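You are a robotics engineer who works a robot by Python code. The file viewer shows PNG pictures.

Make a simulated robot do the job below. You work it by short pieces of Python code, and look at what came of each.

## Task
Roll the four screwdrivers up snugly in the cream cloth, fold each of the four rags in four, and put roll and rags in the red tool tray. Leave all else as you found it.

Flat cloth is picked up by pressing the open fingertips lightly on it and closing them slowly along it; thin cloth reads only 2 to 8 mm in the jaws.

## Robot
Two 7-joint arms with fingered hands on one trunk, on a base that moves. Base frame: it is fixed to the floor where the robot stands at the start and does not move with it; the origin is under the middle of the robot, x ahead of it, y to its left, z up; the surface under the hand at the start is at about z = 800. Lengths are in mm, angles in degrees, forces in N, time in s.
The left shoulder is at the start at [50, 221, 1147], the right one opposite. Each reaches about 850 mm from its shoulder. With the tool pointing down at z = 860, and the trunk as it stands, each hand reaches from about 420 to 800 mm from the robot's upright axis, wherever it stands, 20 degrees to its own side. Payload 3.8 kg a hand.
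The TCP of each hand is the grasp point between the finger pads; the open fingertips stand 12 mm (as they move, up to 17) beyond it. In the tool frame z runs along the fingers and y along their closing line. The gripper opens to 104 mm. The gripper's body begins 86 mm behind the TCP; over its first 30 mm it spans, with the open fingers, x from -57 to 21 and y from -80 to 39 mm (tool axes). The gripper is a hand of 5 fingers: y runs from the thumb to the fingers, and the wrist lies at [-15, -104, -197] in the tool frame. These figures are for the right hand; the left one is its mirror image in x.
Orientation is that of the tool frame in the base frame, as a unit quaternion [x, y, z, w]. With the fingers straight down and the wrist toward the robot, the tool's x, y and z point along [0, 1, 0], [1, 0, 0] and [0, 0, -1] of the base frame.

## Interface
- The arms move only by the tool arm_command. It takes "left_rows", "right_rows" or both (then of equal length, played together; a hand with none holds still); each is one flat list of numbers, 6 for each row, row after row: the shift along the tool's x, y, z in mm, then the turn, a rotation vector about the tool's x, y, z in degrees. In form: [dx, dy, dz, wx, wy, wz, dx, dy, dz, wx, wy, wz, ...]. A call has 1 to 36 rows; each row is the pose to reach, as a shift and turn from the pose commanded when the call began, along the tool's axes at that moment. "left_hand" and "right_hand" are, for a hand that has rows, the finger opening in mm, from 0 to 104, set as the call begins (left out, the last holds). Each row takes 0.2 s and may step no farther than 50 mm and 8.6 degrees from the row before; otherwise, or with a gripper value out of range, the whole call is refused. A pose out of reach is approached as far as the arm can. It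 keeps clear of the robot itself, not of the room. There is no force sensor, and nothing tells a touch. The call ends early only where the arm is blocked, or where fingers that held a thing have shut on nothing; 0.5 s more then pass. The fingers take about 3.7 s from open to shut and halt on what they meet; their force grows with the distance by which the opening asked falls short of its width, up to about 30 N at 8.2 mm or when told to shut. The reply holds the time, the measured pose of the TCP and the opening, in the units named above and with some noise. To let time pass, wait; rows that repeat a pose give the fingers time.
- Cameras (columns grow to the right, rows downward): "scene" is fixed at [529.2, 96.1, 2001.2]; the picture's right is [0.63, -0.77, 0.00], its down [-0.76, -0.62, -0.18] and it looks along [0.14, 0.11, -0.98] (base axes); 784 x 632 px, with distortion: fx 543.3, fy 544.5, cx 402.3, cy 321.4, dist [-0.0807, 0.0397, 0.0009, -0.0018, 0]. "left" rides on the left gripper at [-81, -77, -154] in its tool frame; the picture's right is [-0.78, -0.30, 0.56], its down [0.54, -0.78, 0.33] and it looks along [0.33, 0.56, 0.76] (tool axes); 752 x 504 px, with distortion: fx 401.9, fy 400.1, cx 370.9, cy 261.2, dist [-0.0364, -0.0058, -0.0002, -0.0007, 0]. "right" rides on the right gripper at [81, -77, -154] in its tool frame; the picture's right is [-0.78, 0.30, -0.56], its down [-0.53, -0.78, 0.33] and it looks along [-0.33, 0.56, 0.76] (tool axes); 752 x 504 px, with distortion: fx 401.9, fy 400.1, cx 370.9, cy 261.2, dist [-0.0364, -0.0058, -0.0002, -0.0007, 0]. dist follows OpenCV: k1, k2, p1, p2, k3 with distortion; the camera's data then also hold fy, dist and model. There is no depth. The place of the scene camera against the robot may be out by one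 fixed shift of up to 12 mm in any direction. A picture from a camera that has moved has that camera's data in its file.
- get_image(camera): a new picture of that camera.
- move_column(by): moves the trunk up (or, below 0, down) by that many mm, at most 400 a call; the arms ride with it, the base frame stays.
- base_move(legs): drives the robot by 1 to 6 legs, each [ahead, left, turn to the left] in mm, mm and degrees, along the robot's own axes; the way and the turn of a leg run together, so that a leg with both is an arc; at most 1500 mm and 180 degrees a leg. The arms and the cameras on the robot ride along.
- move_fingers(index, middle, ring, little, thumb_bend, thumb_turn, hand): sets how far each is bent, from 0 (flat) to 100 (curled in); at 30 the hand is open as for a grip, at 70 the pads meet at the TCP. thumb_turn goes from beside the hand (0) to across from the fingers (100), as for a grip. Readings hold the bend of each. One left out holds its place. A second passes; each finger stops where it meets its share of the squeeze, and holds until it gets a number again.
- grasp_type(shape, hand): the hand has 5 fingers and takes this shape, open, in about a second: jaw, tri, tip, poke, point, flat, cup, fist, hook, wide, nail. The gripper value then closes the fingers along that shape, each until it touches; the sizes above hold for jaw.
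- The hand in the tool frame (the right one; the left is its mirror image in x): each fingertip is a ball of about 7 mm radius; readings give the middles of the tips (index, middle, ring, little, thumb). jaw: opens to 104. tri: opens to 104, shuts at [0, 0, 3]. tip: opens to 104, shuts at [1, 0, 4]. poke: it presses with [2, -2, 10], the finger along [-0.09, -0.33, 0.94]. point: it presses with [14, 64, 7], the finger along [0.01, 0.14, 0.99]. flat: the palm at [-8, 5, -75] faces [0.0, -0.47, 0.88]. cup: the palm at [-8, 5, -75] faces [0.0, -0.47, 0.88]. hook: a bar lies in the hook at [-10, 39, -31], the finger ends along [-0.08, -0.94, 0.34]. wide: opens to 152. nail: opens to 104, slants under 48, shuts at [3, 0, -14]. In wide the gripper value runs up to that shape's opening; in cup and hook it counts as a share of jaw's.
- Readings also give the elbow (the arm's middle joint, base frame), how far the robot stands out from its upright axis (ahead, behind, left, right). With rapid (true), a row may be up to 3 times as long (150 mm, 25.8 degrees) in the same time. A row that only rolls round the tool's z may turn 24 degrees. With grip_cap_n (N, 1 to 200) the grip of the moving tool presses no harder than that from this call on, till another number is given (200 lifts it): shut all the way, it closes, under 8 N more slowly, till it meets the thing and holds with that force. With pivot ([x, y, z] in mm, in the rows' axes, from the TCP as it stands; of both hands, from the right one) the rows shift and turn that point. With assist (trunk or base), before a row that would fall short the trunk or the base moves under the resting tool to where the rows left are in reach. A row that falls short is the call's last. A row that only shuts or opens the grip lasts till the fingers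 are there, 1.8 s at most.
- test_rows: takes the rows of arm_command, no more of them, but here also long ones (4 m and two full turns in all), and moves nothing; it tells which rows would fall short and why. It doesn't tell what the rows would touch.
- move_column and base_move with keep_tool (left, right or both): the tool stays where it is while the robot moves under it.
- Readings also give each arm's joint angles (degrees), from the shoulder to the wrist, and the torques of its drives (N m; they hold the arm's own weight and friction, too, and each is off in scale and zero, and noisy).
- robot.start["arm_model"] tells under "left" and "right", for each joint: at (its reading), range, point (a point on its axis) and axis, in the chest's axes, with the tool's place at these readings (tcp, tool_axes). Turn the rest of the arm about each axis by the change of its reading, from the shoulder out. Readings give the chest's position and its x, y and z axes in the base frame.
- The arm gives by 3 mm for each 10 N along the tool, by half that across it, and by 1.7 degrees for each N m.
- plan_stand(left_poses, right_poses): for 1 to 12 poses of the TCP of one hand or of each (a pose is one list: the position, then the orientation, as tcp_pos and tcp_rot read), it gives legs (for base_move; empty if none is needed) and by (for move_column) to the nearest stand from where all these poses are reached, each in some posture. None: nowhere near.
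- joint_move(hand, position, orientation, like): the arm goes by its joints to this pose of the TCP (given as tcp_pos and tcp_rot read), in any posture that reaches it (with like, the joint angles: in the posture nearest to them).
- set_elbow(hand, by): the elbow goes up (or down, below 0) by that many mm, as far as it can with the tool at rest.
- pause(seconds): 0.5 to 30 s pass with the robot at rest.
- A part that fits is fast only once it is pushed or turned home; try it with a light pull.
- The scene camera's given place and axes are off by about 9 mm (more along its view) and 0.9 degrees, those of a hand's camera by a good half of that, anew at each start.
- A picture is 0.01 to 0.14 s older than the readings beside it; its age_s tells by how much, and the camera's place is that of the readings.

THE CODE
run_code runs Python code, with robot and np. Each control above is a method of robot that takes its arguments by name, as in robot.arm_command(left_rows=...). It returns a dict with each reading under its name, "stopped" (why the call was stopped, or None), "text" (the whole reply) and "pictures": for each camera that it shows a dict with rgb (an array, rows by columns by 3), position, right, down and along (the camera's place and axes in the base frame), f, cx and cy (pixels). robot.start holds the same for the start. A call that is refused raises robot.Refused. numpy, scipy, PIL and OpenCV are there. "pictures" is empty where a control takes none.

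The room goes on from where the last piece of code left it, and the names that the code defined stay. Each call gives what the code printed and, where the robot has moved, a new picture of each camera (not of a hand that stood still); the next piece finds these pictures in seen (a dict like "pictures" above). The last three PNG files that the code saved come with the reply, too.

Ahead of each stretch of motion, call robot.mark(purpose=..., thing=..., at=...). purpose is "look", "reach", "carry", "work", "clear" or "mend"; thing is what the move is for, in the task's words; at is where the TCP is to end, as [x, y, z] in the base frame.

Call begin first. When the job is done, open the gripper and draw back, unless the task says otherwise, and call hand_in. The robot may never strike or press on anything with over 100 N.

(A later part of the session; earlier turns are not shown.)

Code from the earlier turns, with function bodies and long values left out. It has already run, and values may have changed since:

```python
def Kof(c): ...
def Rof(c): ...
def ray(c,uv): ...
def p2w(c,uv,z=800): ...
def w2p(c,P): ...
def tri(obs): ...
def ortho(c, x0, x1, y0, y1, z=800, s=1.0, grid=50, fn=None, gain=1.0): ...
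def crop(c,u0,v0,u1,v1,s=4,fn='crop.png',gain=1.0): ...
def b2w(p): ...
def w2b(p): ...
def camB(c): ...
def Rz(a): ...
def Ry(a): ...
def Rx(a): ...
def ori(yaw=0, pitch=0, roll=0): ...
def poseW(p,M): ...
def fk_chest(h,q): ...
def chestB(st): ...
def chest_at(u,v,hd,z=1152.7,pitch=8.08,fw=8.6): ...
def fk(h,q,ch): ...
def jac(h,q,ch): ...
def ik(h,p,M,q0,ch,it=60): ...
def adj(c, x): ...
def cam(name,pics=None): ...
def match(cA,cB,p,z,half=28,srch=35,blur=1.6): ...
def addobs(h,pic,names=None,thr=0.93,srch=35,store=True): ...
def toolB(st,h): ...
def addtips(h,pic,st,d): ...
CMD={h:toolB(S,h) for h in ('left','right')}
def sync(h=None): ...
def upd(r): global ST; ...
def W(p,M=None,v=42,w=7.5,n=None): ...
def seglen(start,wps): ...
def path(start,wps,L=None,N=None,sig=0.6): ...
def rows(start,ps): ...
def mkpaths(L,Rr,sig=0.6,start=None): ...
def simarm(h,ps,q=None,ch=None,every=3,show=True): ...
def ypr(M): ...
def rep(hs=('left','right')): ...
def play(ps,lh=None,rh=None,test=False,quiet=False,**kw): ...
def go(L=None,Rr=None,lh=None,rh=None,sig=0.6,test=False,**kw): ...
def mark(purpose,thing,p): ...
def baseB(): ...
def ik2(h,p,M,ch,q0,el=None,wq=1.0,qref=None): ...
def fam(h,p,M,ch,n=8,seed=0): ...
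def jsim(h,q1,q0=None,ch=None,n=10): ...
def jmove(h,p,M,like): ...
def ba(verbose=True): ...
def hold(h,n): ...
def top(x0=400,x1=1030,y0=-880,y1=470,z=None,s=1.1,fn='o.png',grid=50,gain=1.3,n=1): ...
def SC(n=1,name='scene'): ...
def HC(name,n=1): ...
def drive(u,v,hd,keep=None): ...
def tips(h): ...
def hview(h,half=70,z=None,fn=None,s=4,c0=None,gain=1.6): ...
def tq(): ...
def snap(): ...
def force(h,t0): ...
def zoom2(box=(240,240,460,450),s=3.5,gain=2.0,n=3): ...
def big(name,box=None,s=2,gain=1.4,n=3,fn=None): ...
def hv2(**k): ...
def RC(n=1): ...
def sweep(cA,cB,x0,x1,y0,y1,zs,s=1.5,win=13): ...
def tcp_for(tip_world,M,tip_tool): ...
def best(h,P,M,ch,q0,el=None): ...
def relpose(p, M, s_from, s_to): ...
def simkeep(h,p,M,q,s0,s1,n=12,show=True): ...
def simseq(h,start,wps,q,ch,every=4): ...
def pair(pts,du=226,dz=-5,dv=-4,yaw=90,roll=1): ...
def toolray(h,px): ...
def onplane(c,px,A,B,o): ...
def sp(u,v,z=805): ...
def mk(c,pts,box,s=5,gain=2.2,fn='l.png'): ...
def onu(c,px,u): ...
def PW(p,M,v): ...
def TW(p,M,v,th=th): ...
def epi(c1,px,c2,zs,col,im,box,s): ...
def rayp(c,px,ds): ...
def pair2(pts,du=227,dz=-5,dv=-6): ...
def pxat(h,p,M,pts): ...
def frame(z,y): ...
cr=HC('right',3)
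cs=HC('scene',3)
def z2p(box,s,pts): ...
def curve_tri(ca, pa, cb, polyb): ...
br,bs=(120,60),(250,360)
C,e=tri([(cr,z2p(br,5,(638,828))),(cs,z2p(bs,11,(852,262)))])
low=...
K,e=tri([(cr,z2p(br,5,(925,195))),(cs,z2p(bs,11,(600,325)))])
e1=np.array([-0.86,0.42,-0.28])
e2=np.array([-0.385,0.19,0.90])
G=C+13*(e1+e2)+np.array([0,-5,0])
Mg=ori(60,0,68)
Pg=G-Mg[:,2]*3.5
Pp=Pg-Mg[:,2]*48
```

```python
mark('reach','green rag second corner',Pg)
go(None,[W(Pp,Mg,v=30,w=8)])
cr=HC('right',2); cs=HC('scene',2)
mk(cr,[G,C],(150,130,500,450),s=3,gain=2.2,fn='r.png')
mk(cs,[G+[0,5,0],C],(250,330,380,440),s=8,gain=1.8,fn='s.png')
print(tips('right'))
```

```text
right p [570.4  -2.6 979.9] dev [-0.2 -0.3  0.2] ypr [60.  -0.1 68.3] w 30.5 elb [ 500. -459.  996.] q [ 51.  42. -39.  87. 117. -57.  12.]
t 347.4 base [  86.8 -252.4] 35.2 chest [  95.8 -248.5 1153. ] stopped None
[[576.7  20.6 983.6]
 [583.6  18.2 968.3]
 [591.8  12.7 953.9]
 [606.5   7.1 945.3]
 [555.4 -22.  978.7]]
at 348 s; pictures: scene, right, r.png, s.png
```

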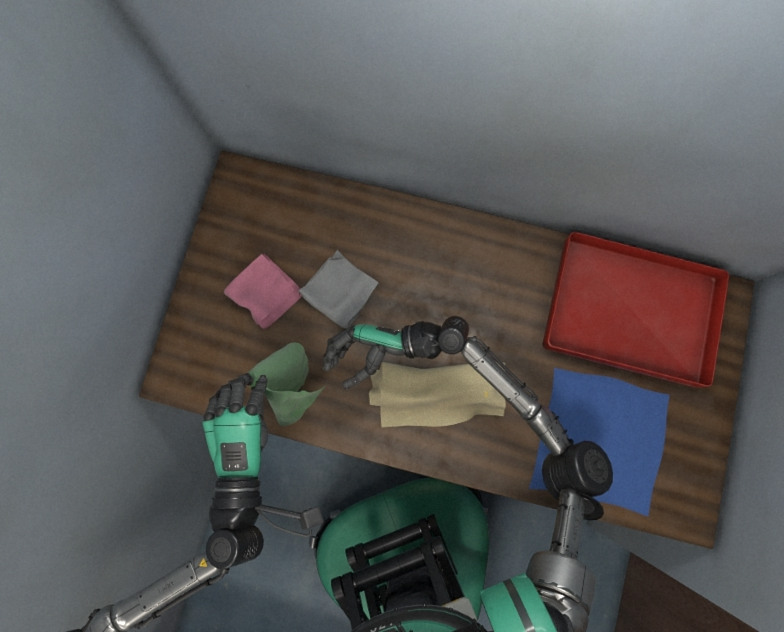

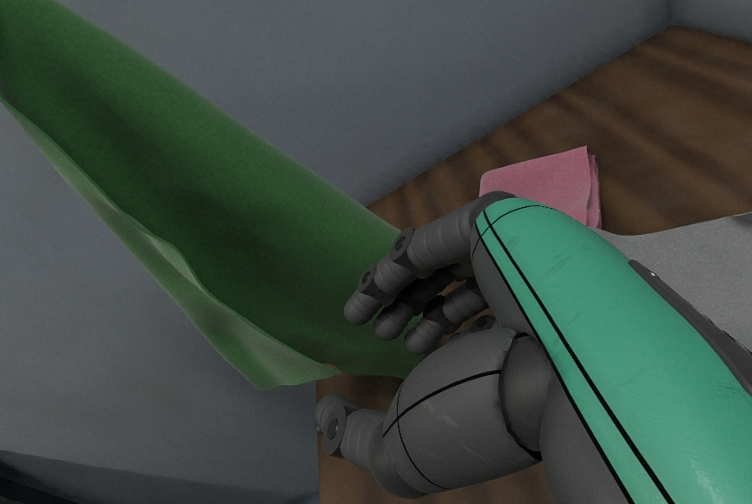

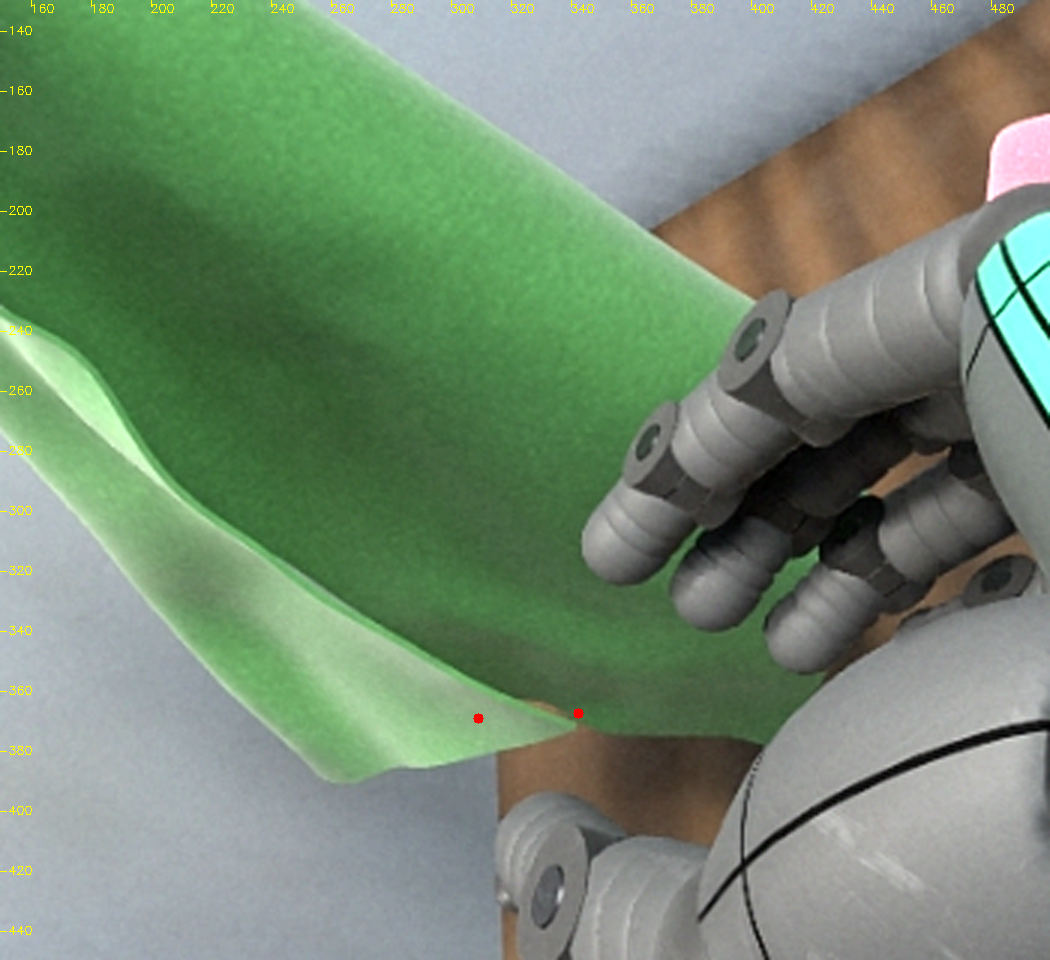

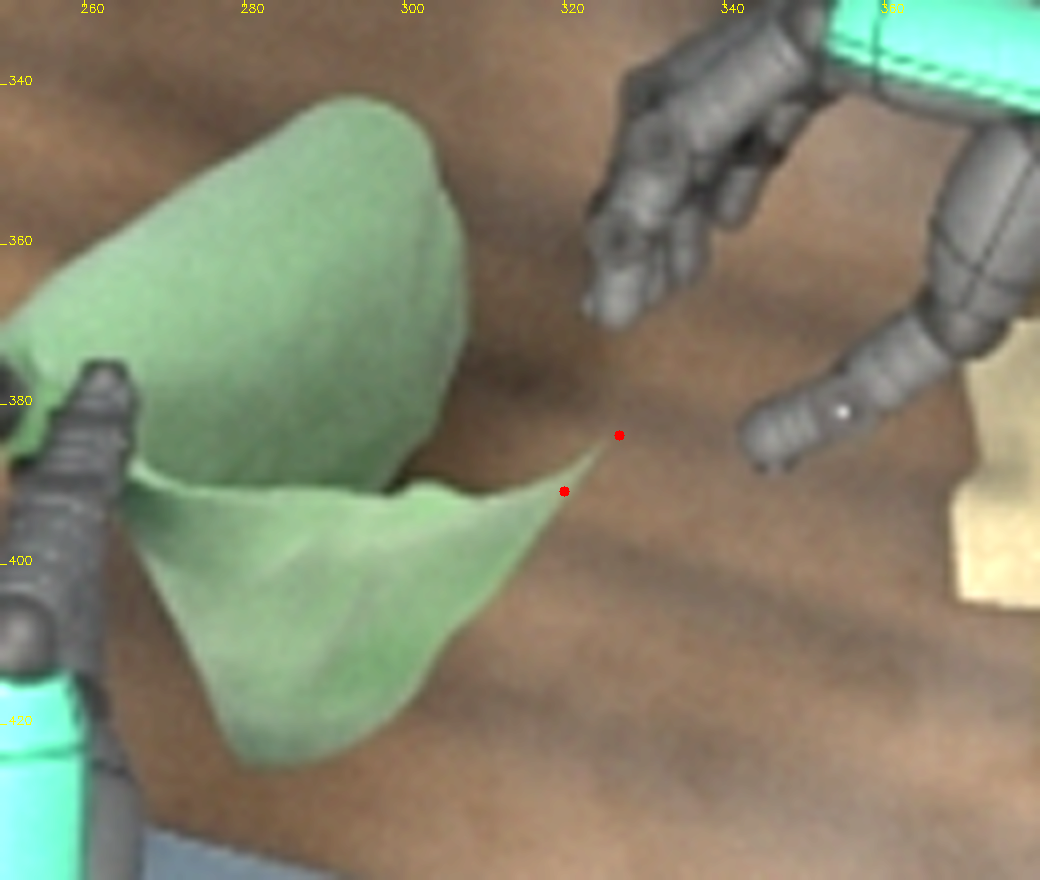

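```python
Pg2=Pg+Mg[:,2]*2+np.array([0,1,-1])
go(None,[W(Pg2,Mg,v=16)],quiet=True)
go(None,[hold('right',6)],rh=0,sig=0,grip_cap_n=25)
cr=HC('right',2); cs=HC('scene',2)
mk(cr,[],(150,180,500,480),s=3,gain=2.2,fn='r.png')
mk(cs,[],(250,330,380,440),s=8,gain=1.8,fn='s.png')
print(tips('right'))
```

```text
right p [530.1  21.1 960.2] dev [-0.3 -0.8  0.2] ypr [60.1  0.2 68.3] w 0.0 elb [ 495. -456.  986.] q [ 49.  41. -43.  92. 114. -50.  14.]
t 352.6 base [  86.8 -252.4] 35.2 chest [  95.8 -248.5 1152.9] stopped None
[[526.5  26.3 964.9]
 [531.8  23.3 947.1]
 [539.2  15.3 934.8]
 [553.9   8.4 926. ]
 [526.7  17.5 956.8]]
at 353 s; pictures: scene, right, r.png, s.png
```

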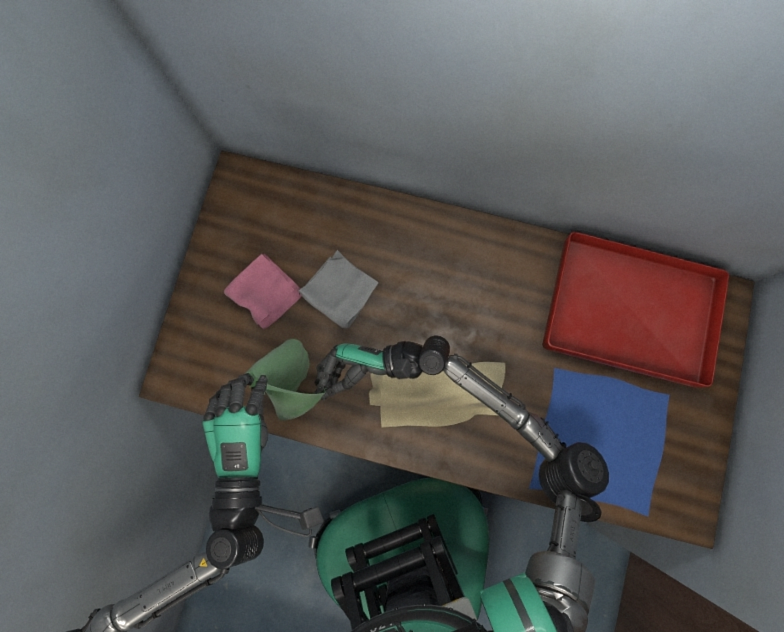

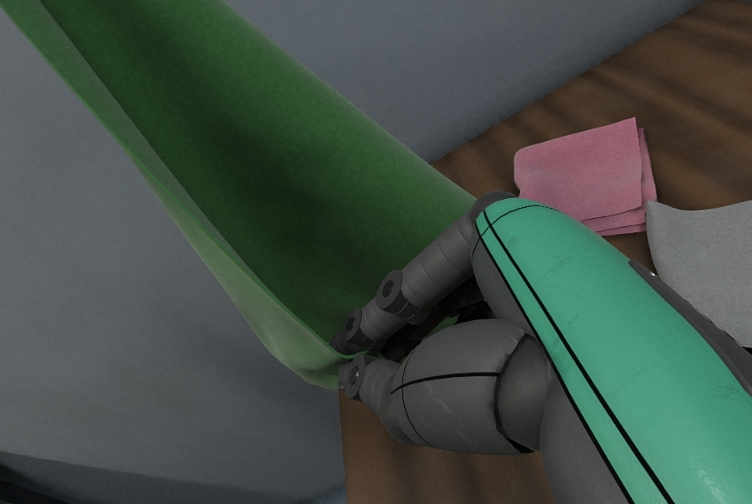

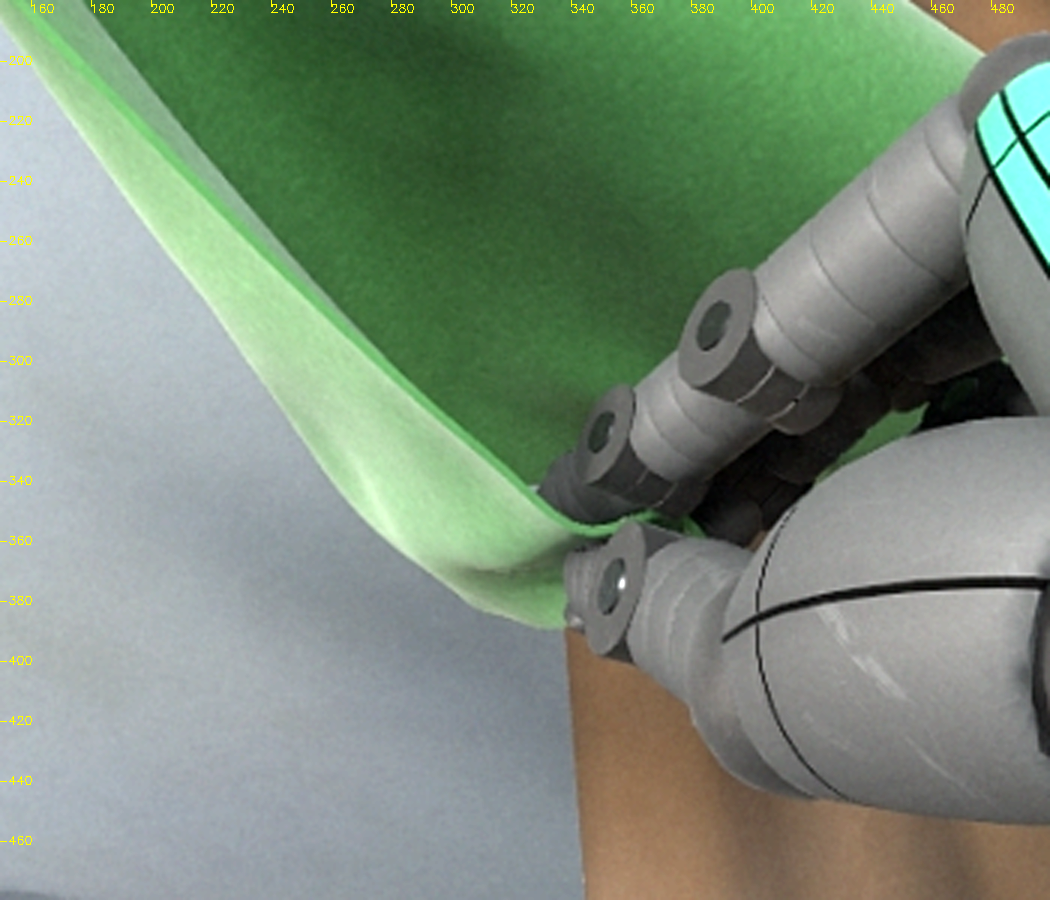

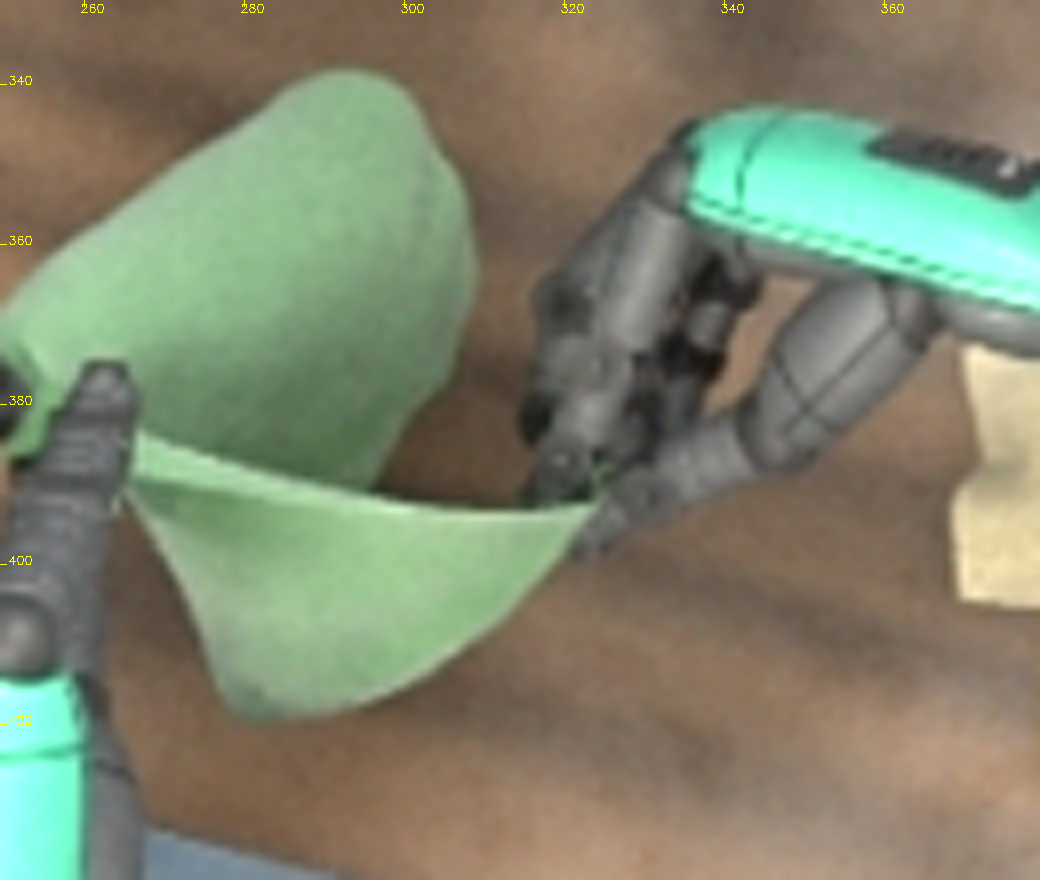

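```python
mark('work','green rag',(628,-40,1088))
L=[W((475,55,1160),ori(30,48,0),v=26),W((427,-2,1118),ori(52,50,-5),v=26),W((408,-32,1096),ori(60,50,-8),v=20)]
Rr=[W((588,3,1012),ori(64,15,45),v=26),W((622,-27,1066),ori(76,28,22),v=26),W((626,-38,1091),ori(85,35,10),v=20)]
ps=mkpaths(L,Rr); print([round(float(np.linalg.norm(a[0]-b[0]-[3,6,5.5]))) for a,b in zip(ps['left'],ps['right'])])
simarm('left',ps['left'],every=6); simarm('right',ps['right'],every=6)
go(L,Rr)
big('scene',box=(200,300,450,500),s=4,gain=1.6,fn='s.png')
```

```text
[211, 200, 192, 188, 186, 185, 190, 200, 208, 216, 221]
left 0 [ 513.6   76.5 1175.4] q [103.  49. -79. 129.  22. -65.  78.] err 0.0 0.0 elb [  59.  242. 1173.] wr [ 302.   27. 1230.]
left 6 [ 442.6   16.5 1131.6] q [ 149.   17. -116.  138.   46. -100.  130.] err 0.0 0.0 elb [ 123.  113. 1363.] wr [ 270. -118. 1180.]
left 10 [ 408.  -32. 1096.] q [ 152.   -5. -112.  133.   69. -111.  151.] err 0.0 0.0 elb [ 176.   16. 1375.] wr [ 264. -197. 1140.]
right 0 [538.6  19.2 967.4] q [ 50.  42. -43.  92. 112. -50.  13.] err 0.0 0.0 elb [ 499. -457.  992.] wr [ 646. -166. 1034.]
right 6 [ 610.9  -17.3 1048.5] q [ 60.  50. -38.  97. 103. -53.  -6.] err 0.0 0.0 elb [ 519. -479. 1041.] wr [ 665. -207. 1154.]
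right 10 [ 626.  -38. 1091.] q [ 59.  53. -32. 102. 104. -51. -22.] err 0.0 0.0 elb [ 516. -499. 1049.] wr [ 658. -237. 1188.]
left p [ 407.7  -32.6 1095.8] dev [-0.3 -0.6 -0.2] ypr [60.  49.9 -7.9] w 0.0 elb [ 185.   32. 1363.] q [ 148.   -3. -110.  133.   66. -115.  149.]
right p [ 625.5  -39.3 1091.1] dev [-0.5 -1.3  0.1] ypr [84.8 34.7 10.1] w 0.0 elb [ 515. -499. 1047.] q [ 58.  53. -31. 102. 103. -52. -22.]
t 355.6 base [  86.8 -252.4] 35.2 chest [  95.7 -248.7 1152.9] stopped None
at 356 s; pictures: scene, right, left, s.png
```

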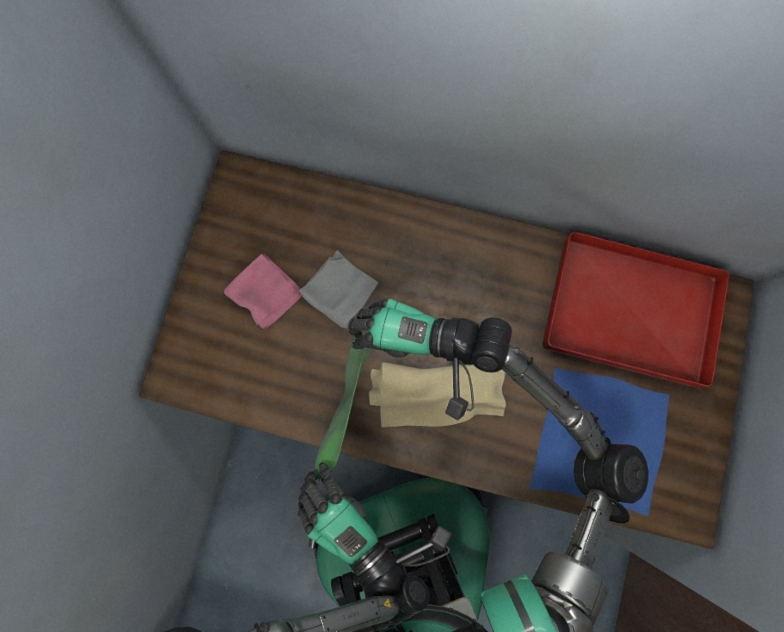

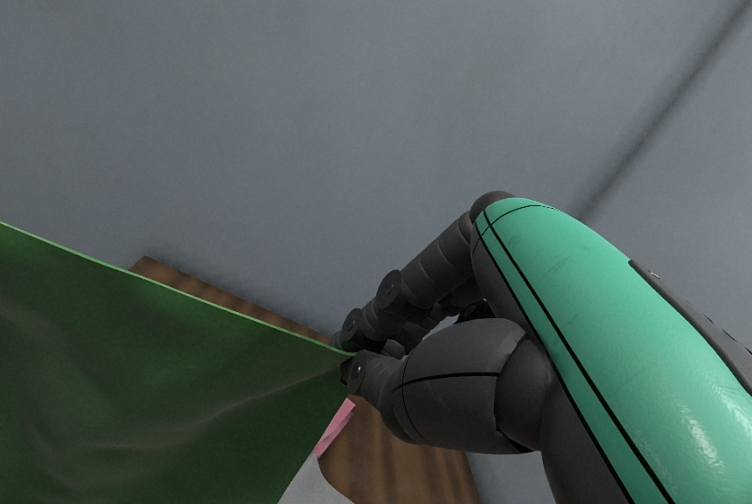

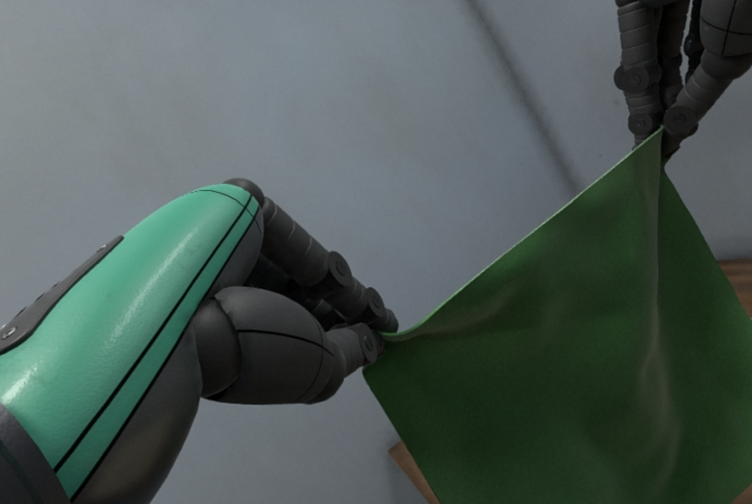

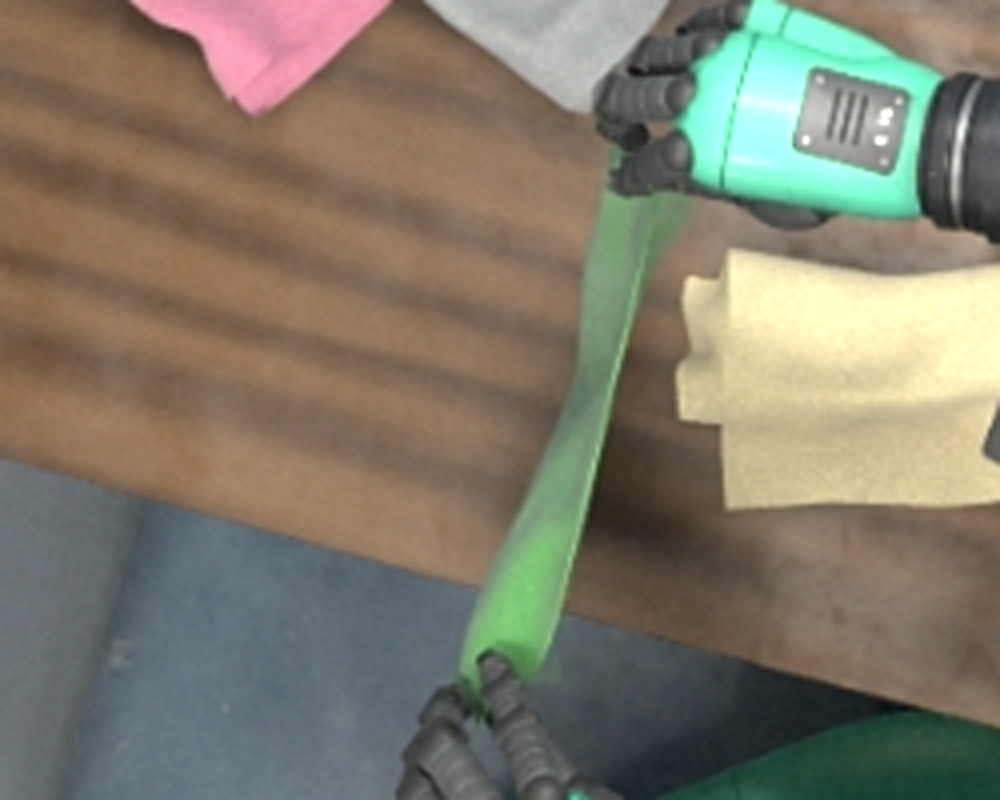

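```python
print([j['range'] for j in robot.start['arm_model']['left']['joints']] if 'joints' in robot.start['arm_model']['left'] else robot.start['arm_model']['left'])
DV=-105
def sh(pts,dv=DV,du=0): return [(p[0]+du,p[1]+dv)+tuple(p[2:]) for p in pts]
L,Rr=pair2(sh([(408,82,1058,60,48,85,32,20),(408,135,1036,66,42,85,28,25),(408,215,994,74,33,83,25,30),(408,292,940,80,26,80,25,30),(408,298,905,82,26,80,27,20)]),du=219)
go(L,Rr,test=True)
```

```text
{'at': [-15.68, 33.54, 61.16, 136.79, 65.42, -99.58, -5.65], 'range': [[-66.0, 170.0], [-23.0, 147.0], [-147.0, 147.0], [2.0, 144.0], [-164.0, 164.0], [-115.0, 115.0], [-172.0, 172.0]], 'point': [[39.7, 152.0, 0.2], [39.7, 221.0, 0.3], [20.0, 269.4, -70.0], [-8.4, 403.9, -224.1], [59.9, 441.1, -147.6], [187.3, 462.7, 34.1], [226.4, 462.5, -4.6]], 'axis': [[0.0, -1.0, -0.0001], [0.9628, 0.0, -0.2701], [0.2252, -0.5526, 0.8025], [0.7715, -0.4019, -0.4932], [-0.5715, -0.0971, -0.8148], [0.0666, -0.9952, 0.0719], [-0.7113, 0.0032, 0.7028]], 'slides': [False, False, False, False, False, False, False], 'tcp': [319.2, 447.0, -145.9], 'tool_axes': [[0.0027, 1.0, -0.0019], [0.9894, -0.0024, 0.1451], [0.1451, -0.0022, -0.9894]]}
left 0 [ 408.   -29.5 1085.7] q [ 147.   -4. -112.  133.   66. -115.  150.] err 0.2 0.0 elb [ 191.   31. 1358.] wr [ 266. -196. 1132.]
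left 3 [ 408.     7.6 1045.3] q [ 142.   -2. -118.  131.   66. -112.  152.] err 0.0 0.0 elb [ 199.   52. 1341.] wr [ 285. -167. 1111.]
left 6 [ 408.    78.8 1010.4] q [ 140.    8. -127.  130.   63. -104.  150.] err 0.0 0.0 elb [ 179.  102. 1329.] wr [ 312. -100. 1105.]
left 9 [408.  150.1 965.9] q [ 136.   16. -136.  125.   59.  -94.  148.] err 0.0 0.0 elb [ 160.  143. 1308.] wr [ 335.  -25. 1085.]
left 12 [408.  191.2 915.5] q [ 130.   18. -141.  119.   55.  -90.  149.] err 0.0 0.0 elb [ 165.  160. 1278.] wr [ 349.   18. 1045.]
left 13 [408. 193. 905.] q [ 128.   18. -141.  117.   55.  -90.  150.] err 0.1 0.0 elb [ 170.  160. 1271.] wr [ 351.   20. 1035.]
right 0 [ 626.3  -35.5 1080.7] q [ 58.  53. -32. 102. 101. -51. -22.] err 0.0 0.0 elb [ 514. -498. 1045.] wr [ 655. -233. 1181.]
right 3 [ 627.     1.6 1040.3] q [ 61.  48. -40.  99.  91. -50. -18.] err 0.0 0.0 elb [ 521. -469. 1039.] wr [ 646. -188. 1158.]
right 6 [ 627.    72.8 1005.4] q [ 67.  35. -48.  88.  82. -49. -14.] err 0.0 0.0 elb [ 526. -401. 1035.] wr [ 643. -110. 1134.]
right 9 [627.  144.1 960.9] q [ 70.  23. -53.  73.  75. -44. -14.] err 0.0 0.0 elb [ 514. -336. 1030.] wr [ 636.  -36. 1093.]
right 12 [627.  185.2 910.5] q [ 68.  14. -54.  60.  75. -36. -21.] err 0.0 0.0 elb [ 494. -298. 1018.] wr [ 631.    2. 1038.]
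right 13 [627. 187. 900.] q [ 67.  13. -54.  59.  76. -35. -23.] err 0.0 0.0 elb [ 491. -296. 1014.] wr [ 631.    2. 1026.]
14 rows: every row is in reach
left fingertips at the last pose, as now bent (base frame): [[292.0, 355.0, 904.0], [274.0, 348.0, 902.0], [261.0, 340.0, 902.0], [246.0, 333.0, 914.0], [285.0, 347.0, 903.0]]
right fingertips at the last pose, as now bent (base frame): [[480.0, 437.0, 898.0], [497.0, 445.0, 898.0], [514.0, 444.0, 898.0], [530.0, 444.0, 908.0], [490.0, 434.0, 897.0]]
at 357 s; pictures: scene
```

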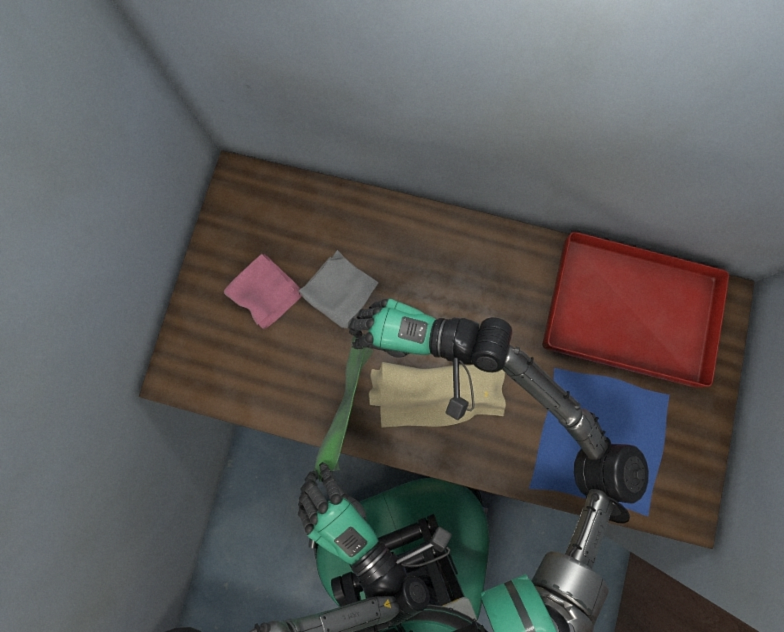

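```python
mark('work','green rag',(408,193,905))
go(L,Rr)
top(360,760,-120,280,s=2.4,fn='o.png')
```

```text
left p [408.4 192.2 905.7] dev [ 0.4 -0.8  0.7] ypr [81.9 26.  -5.1] w 0.0 elb [ 153.  190. 1236.] q [ 121.   25. -133.  118.   48.  -97.  144.]
right p [626.3 186.6 899.7] dev [-0.7 -0.4 -0.3] ypr [80.  26.7  5.9] w 0.0 elb [ 492. -297. 1015.] q [ 67.  14. -54.  60.  76. -35. -23.]
t 361.2 base [  86.8 -252.4] 35.2 chest [  95.7 -248.5 1153.4] stopped None
at 361 s; pictures: scene, right, left, o.png
```

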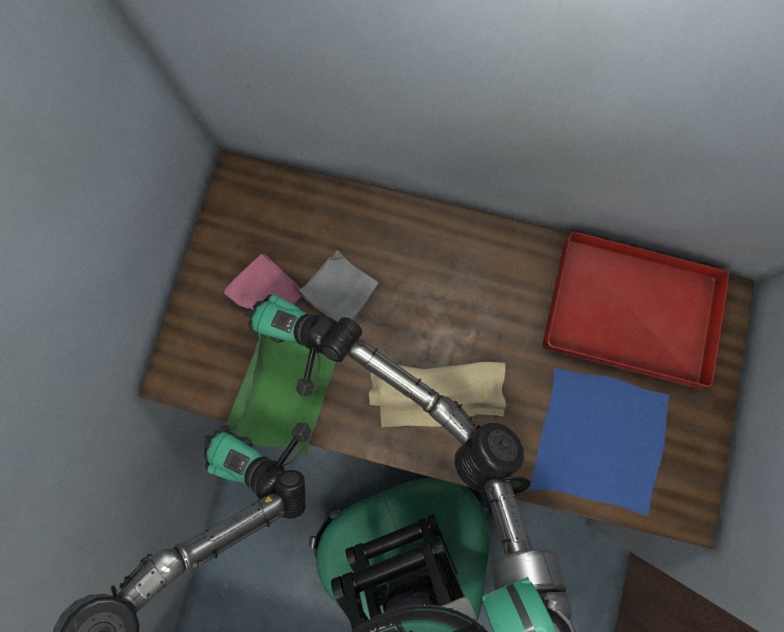

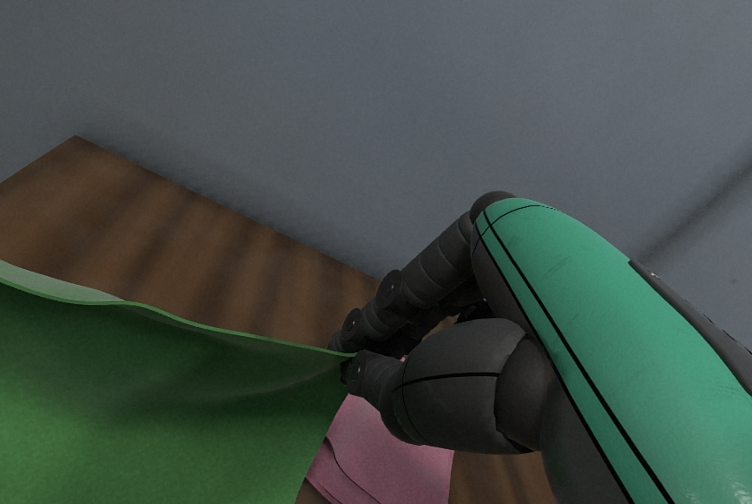

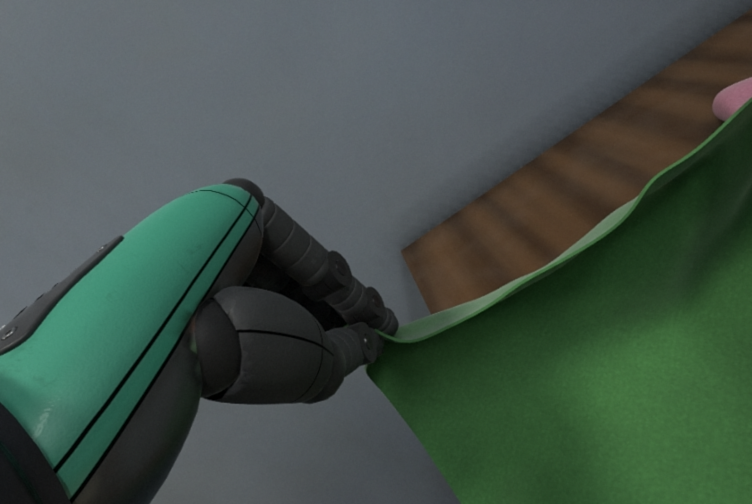

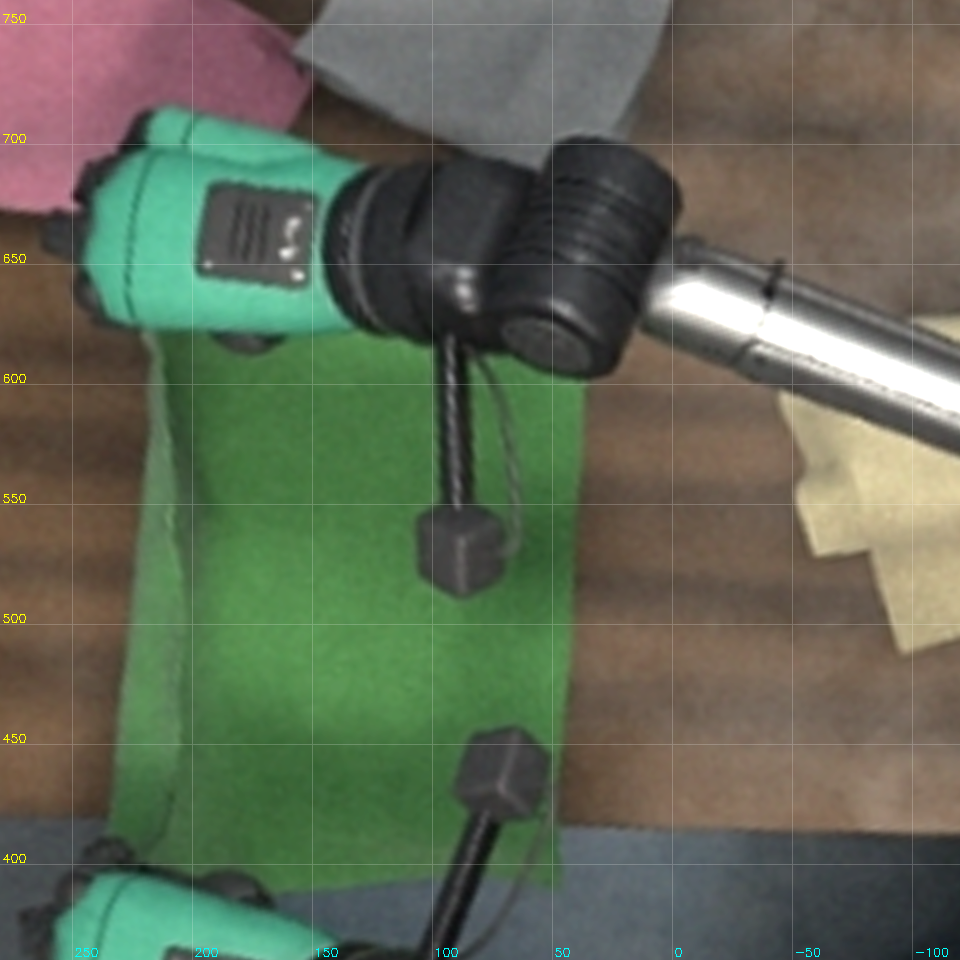

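```python
mark('work','green rag',(410,76,828))
L=[W((409,160,914),ori(84,28,-5),v=25),W((410,115,897),ori(85,32,-5),v=28),W((411,86,862),ori(85,35,-5),v=22),W((411,76,830),ori(85,38,-5),v=16)]
Rr=[W((628,150,909),ori(84,28,6),v=25),W((630,100,892),ori(86,32,6),v=28),W((631,67,857),ori(86,35,6),v=22),W((631,55,825),ori(86,38,6),v=16)]
go(L,Rr)
top(360,720,-60,240,s=3,fn='o.png')
big('left',s=1.3,gain=1.8,fn='l.png'); big('right',s=1.3,gain=1.8,fn='r.png')
```

```text
left p [411.4  75.5 831. ] dev [ 0.4 -0.5  1. ] ypr [84.8 37.7 -4.8] w 0.0 elb [ 263.   87. 1156.] q [ 104.   -4. -134.  103.   56. -115.  163.]
right p [630.4  54.  824.9] dev [-0.6 -1.  -0.1] ypr [86.2 38.   5.9] w 0.0 elb [ 459. -416.  937.] q [ 40.  28. -36.  75. 104. -37. -64.]
t 363.6 base [  86.8 -252.4] 35.2 chest [  95.6 -248.5 1153. ] stopped None
at 364 s; pictures: scene, right, left, o.png, l.png, r.png
```

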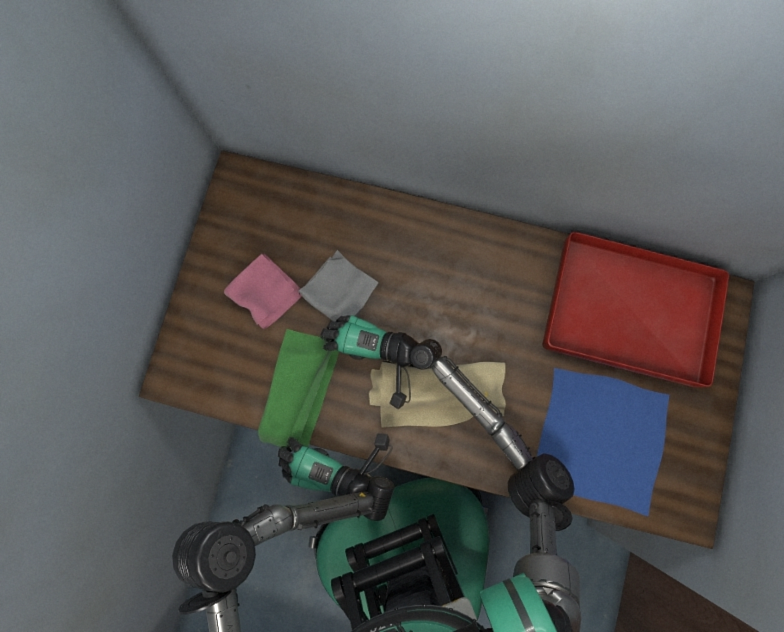

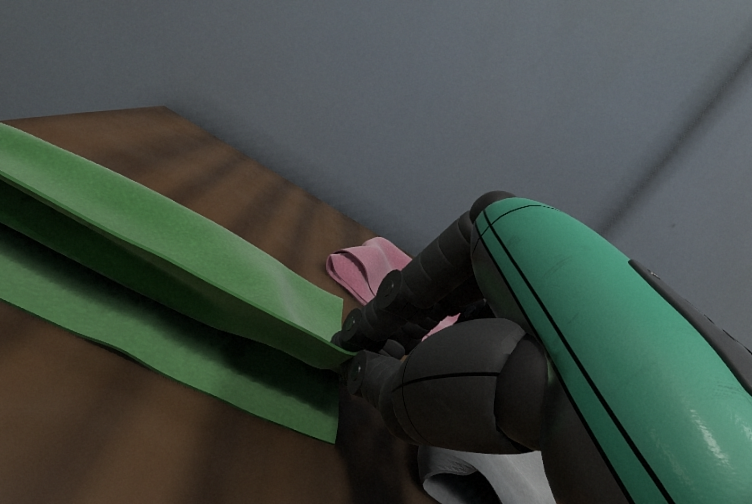

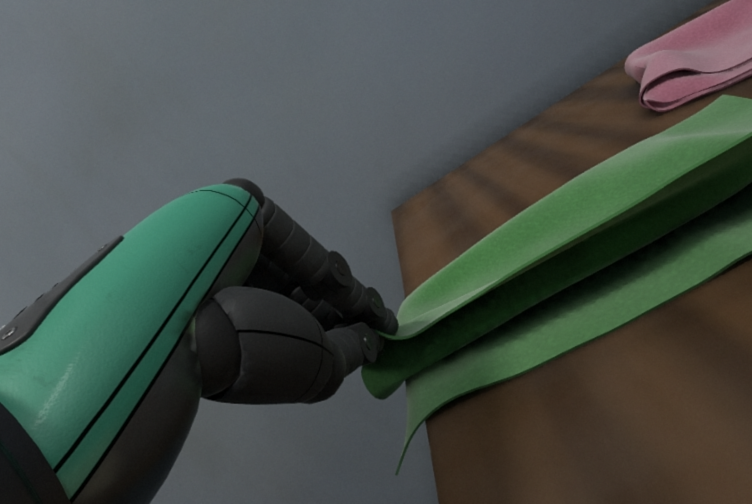

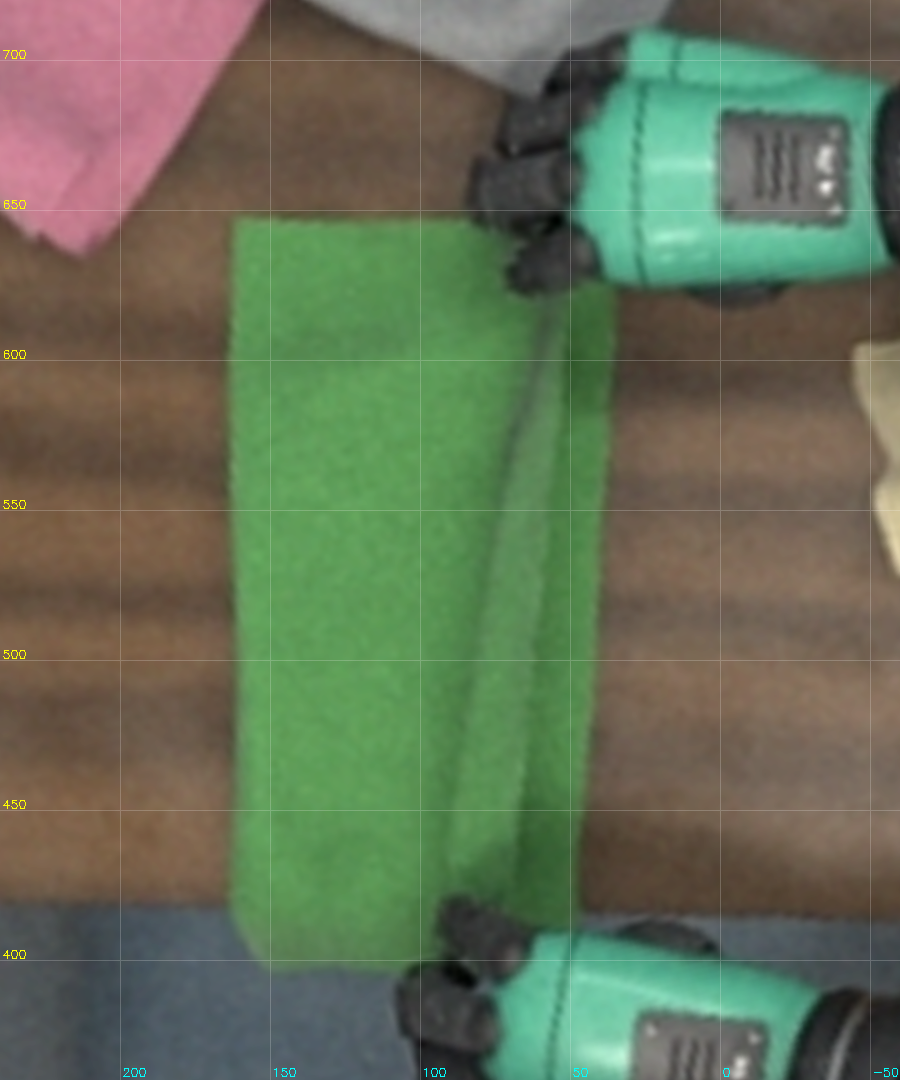

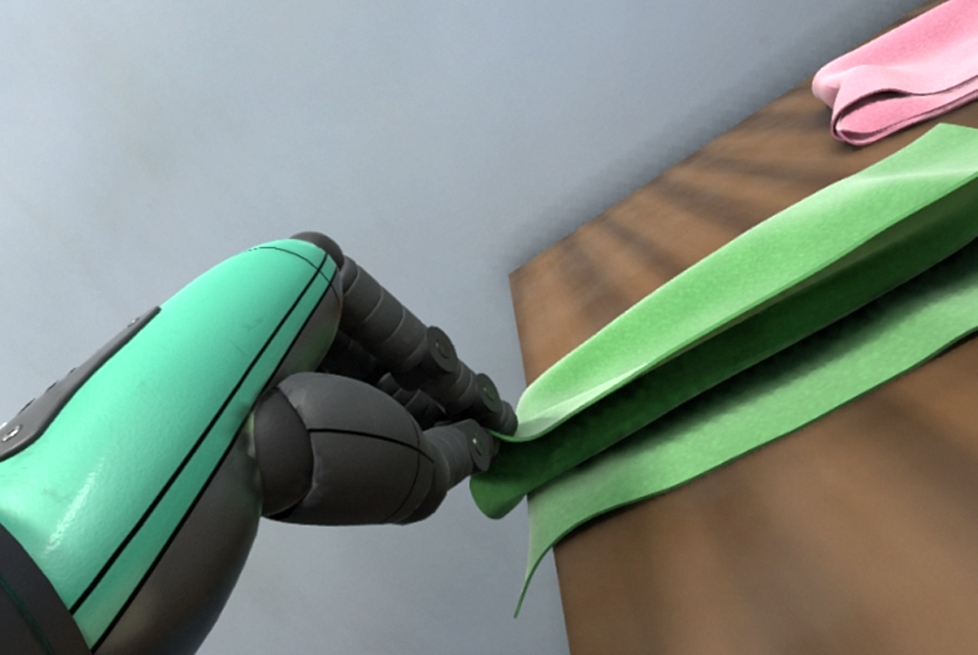

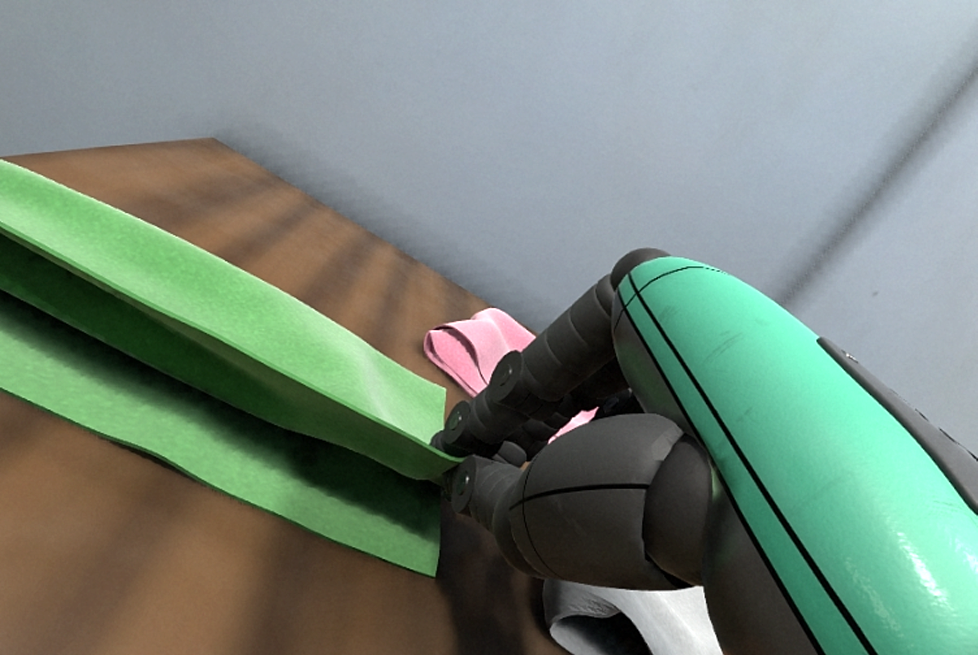

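```python
mark('work','green rag',(411,66,820))
L=[W((411,66,820),ori(84,41,-5),v=8)]
Rr=[W((631,48,815),ori(86,41,6),v=8)]
go(L,Rr,test=True)
L2=[W((411,66,820),ori(84,41,-5),v=8),W((411,64,828),ori(84,41,-5),n=4),W((400,35,834),ori(80,42,-5),v=16),W((372,40,832),ori(55,42,-3),v=25),W((365,90,812),ori(10,42,0),v=25),W((396,104,801),ori(2,42,0),v=16)]
simarm('left',mkpaths(L2,None)['left'],every=2)
```

```text
left 0 [411.   73.2 827.2] q [ 103.   -6. -136.  102.   56. -115.  164.] err 0.0 0.0 elb [ 267.   79. 1153.] wr [ 360. -127.  914.]
left 2 [411.  66. 820.] q [ 103.  -10. -138.  100.   58. -115.  166.] err 0.1 0.0 elb [ 274.   61. 1149.] wr [ 357. -136.  899.]
right 0 [631.   53.  822.2] q [ 39.  28. -35.  75. 105. -37. -66.] err 0.1 0.0 elb [ 455. -415.  933.] wr [ 652. -152.  908.]
right 2 [631.  48. 815.] q [ 37.  27. -32.  74. 109. -38. -72.] err 0.1 0.0 elb [ 447. -416.  926.] wr [ 652. -161.  893.]
3 rows: every row is in reach
left fingertips at the last pose, as now bent (base frame): [[348.0, 242.0, 820.0], [331.0, 235.0, 818.0], [317.0, 227.0, 818.0], [304.0, 216.0, 828.0], [341.0, 235.0, 819.0]]
right fingertips at the last pose, as now bent (base frame): [[543.0, 313.0, 814.0], [558.0, 323.0, 814.0], [576.0, 323.0, 813.0], [592.0, 323.0, 822.0], [552.0, 311.0, 812.0]]
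left 0 [411.   72.8 826.8] q [ 103.   -6. -136.  102.   57. -115.  164.] err 0.0 0.0 elb [ 267.   78. 1153.] wr [ 360. -127.  913.]
left 2 [411.   65.8 821.7] q [ 103.  -10. -138.  100.   58. -115.  166.] err 0.1 0.0 elb [ 274.   62. 1150.] wr [ 358. -137.  901.]
left 4 [411.   64.6 825.4] q [ 104.  -10. -138.  101.   59. -115.  166.] err 0.0 0.0 elb [ 275.   60. 1154.] wr [ 357. -138.  904.]
left 6 [406.9  53.4 830.1] q [ 105.  -12. -138.  103.   61. -115.  168.] err 0.0 0.0 elb [ 278.   50. 1161.] wr [ 348. -148.  908.]
left 8 [393.7  36.7 833.4] q [ 107.  -13. -140.  110.   57. -115.  170.] err 1.0 0.5 elb [ 280.   44. 1170.] wr [ 309. -155.  910.]
left 10 [376.7  39.8 832.1] q [ 108.   -9. -145.  122.   42. -115.  170.] err 0.0 0.0 elb [ 271.   66. 1175.] wr [ 246. -125.  908.]
left 11 [371.8  45.  830. ] q [ 106.    1. -145.  127.   25. -115.  160.] err 3.7 2.0 elb [ 247.  114. 1164.] wr [ 227. -100.  914.]
left 12 [370.2  53.2 826.7] q [  95.   20. -142.  130.   -7. -115.  139.] err 0.1 0.0 elb [ 182.  183. 1109.] wr [202. -73. 902.]
left 14 [367.7  70.5 819.8] q [  90.   44. -140.  132.  -35.  -91.  125.] err 0.1 0.0 elb [  72.  234. 1092.] wr [173. -10. 895.]
left 16 [367.3  87.5 812.7] q [  94.   57. -144.  129.  -52.  -66.  128.] err 0.0 0.0 elb [   5.  246. 1111.] wr [159.  57. 889.]
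left 18 [388.2 100.5 803.8] q [  96.   58. -143.  122.  -60.  -53.  136.] err 0.0 0.0 elb [   2.  247. 1117.] wr [178. 101. 880.]
left 19 [396. 104. 801.] q [  96.   57. -143.  120.  -62.  -51.  139.] err 0.0 0.0 elb [   7.  247. 1119.] wr [186. 112. 878.]
at 364 s; pictures: scene
```

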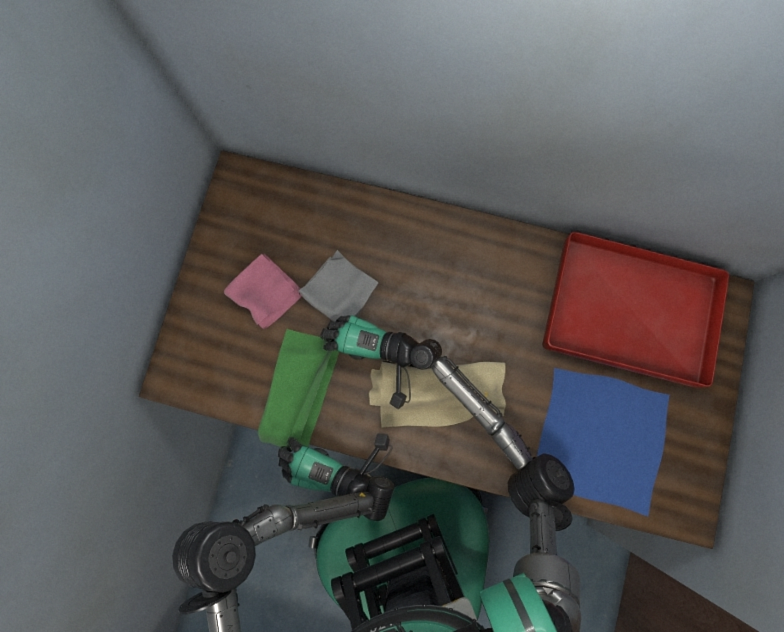

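```python
go(L,Rr,quiet=True)
mark('clear','green rag',(402,38,834))
L=[W((411,64,828),ori(84,41,-5),n=4),W((402,40,836),ori(80,39,-5),v=14)]
Rr=[W((631,46,821),ori(86,41,6),n=4),W((633,18,835),ori(86,41,6),v=14)]
go(L,Rr,lh=36,rh=24)
top(360,720,-60,240,s=3,fn='o.png')
```

```text
left p [402.   39.5 837. ] dev [-0.  -0.5  1. ] ypr [80.2 38.8 -5.1] w 35.0 elb [ 275.   57. 1168.] q [ 106.  -10. -136.  107.   60. -115.  168.]
right p [632.2  17.3 835.2] dev [-0.8 -0.7  0.2] ypr [85.9 40.9  6.2] w 25.5 elb [ 448. -448.  931.] q [ 34.  32. -30.  81. 109. -38. -68.]
t 366.8 base [  86.8 -252.4] 35.2 chest [  95.8 -248.8 1153.2] stopped None
at 367 s; pictures: scene, right, left, o.png
```

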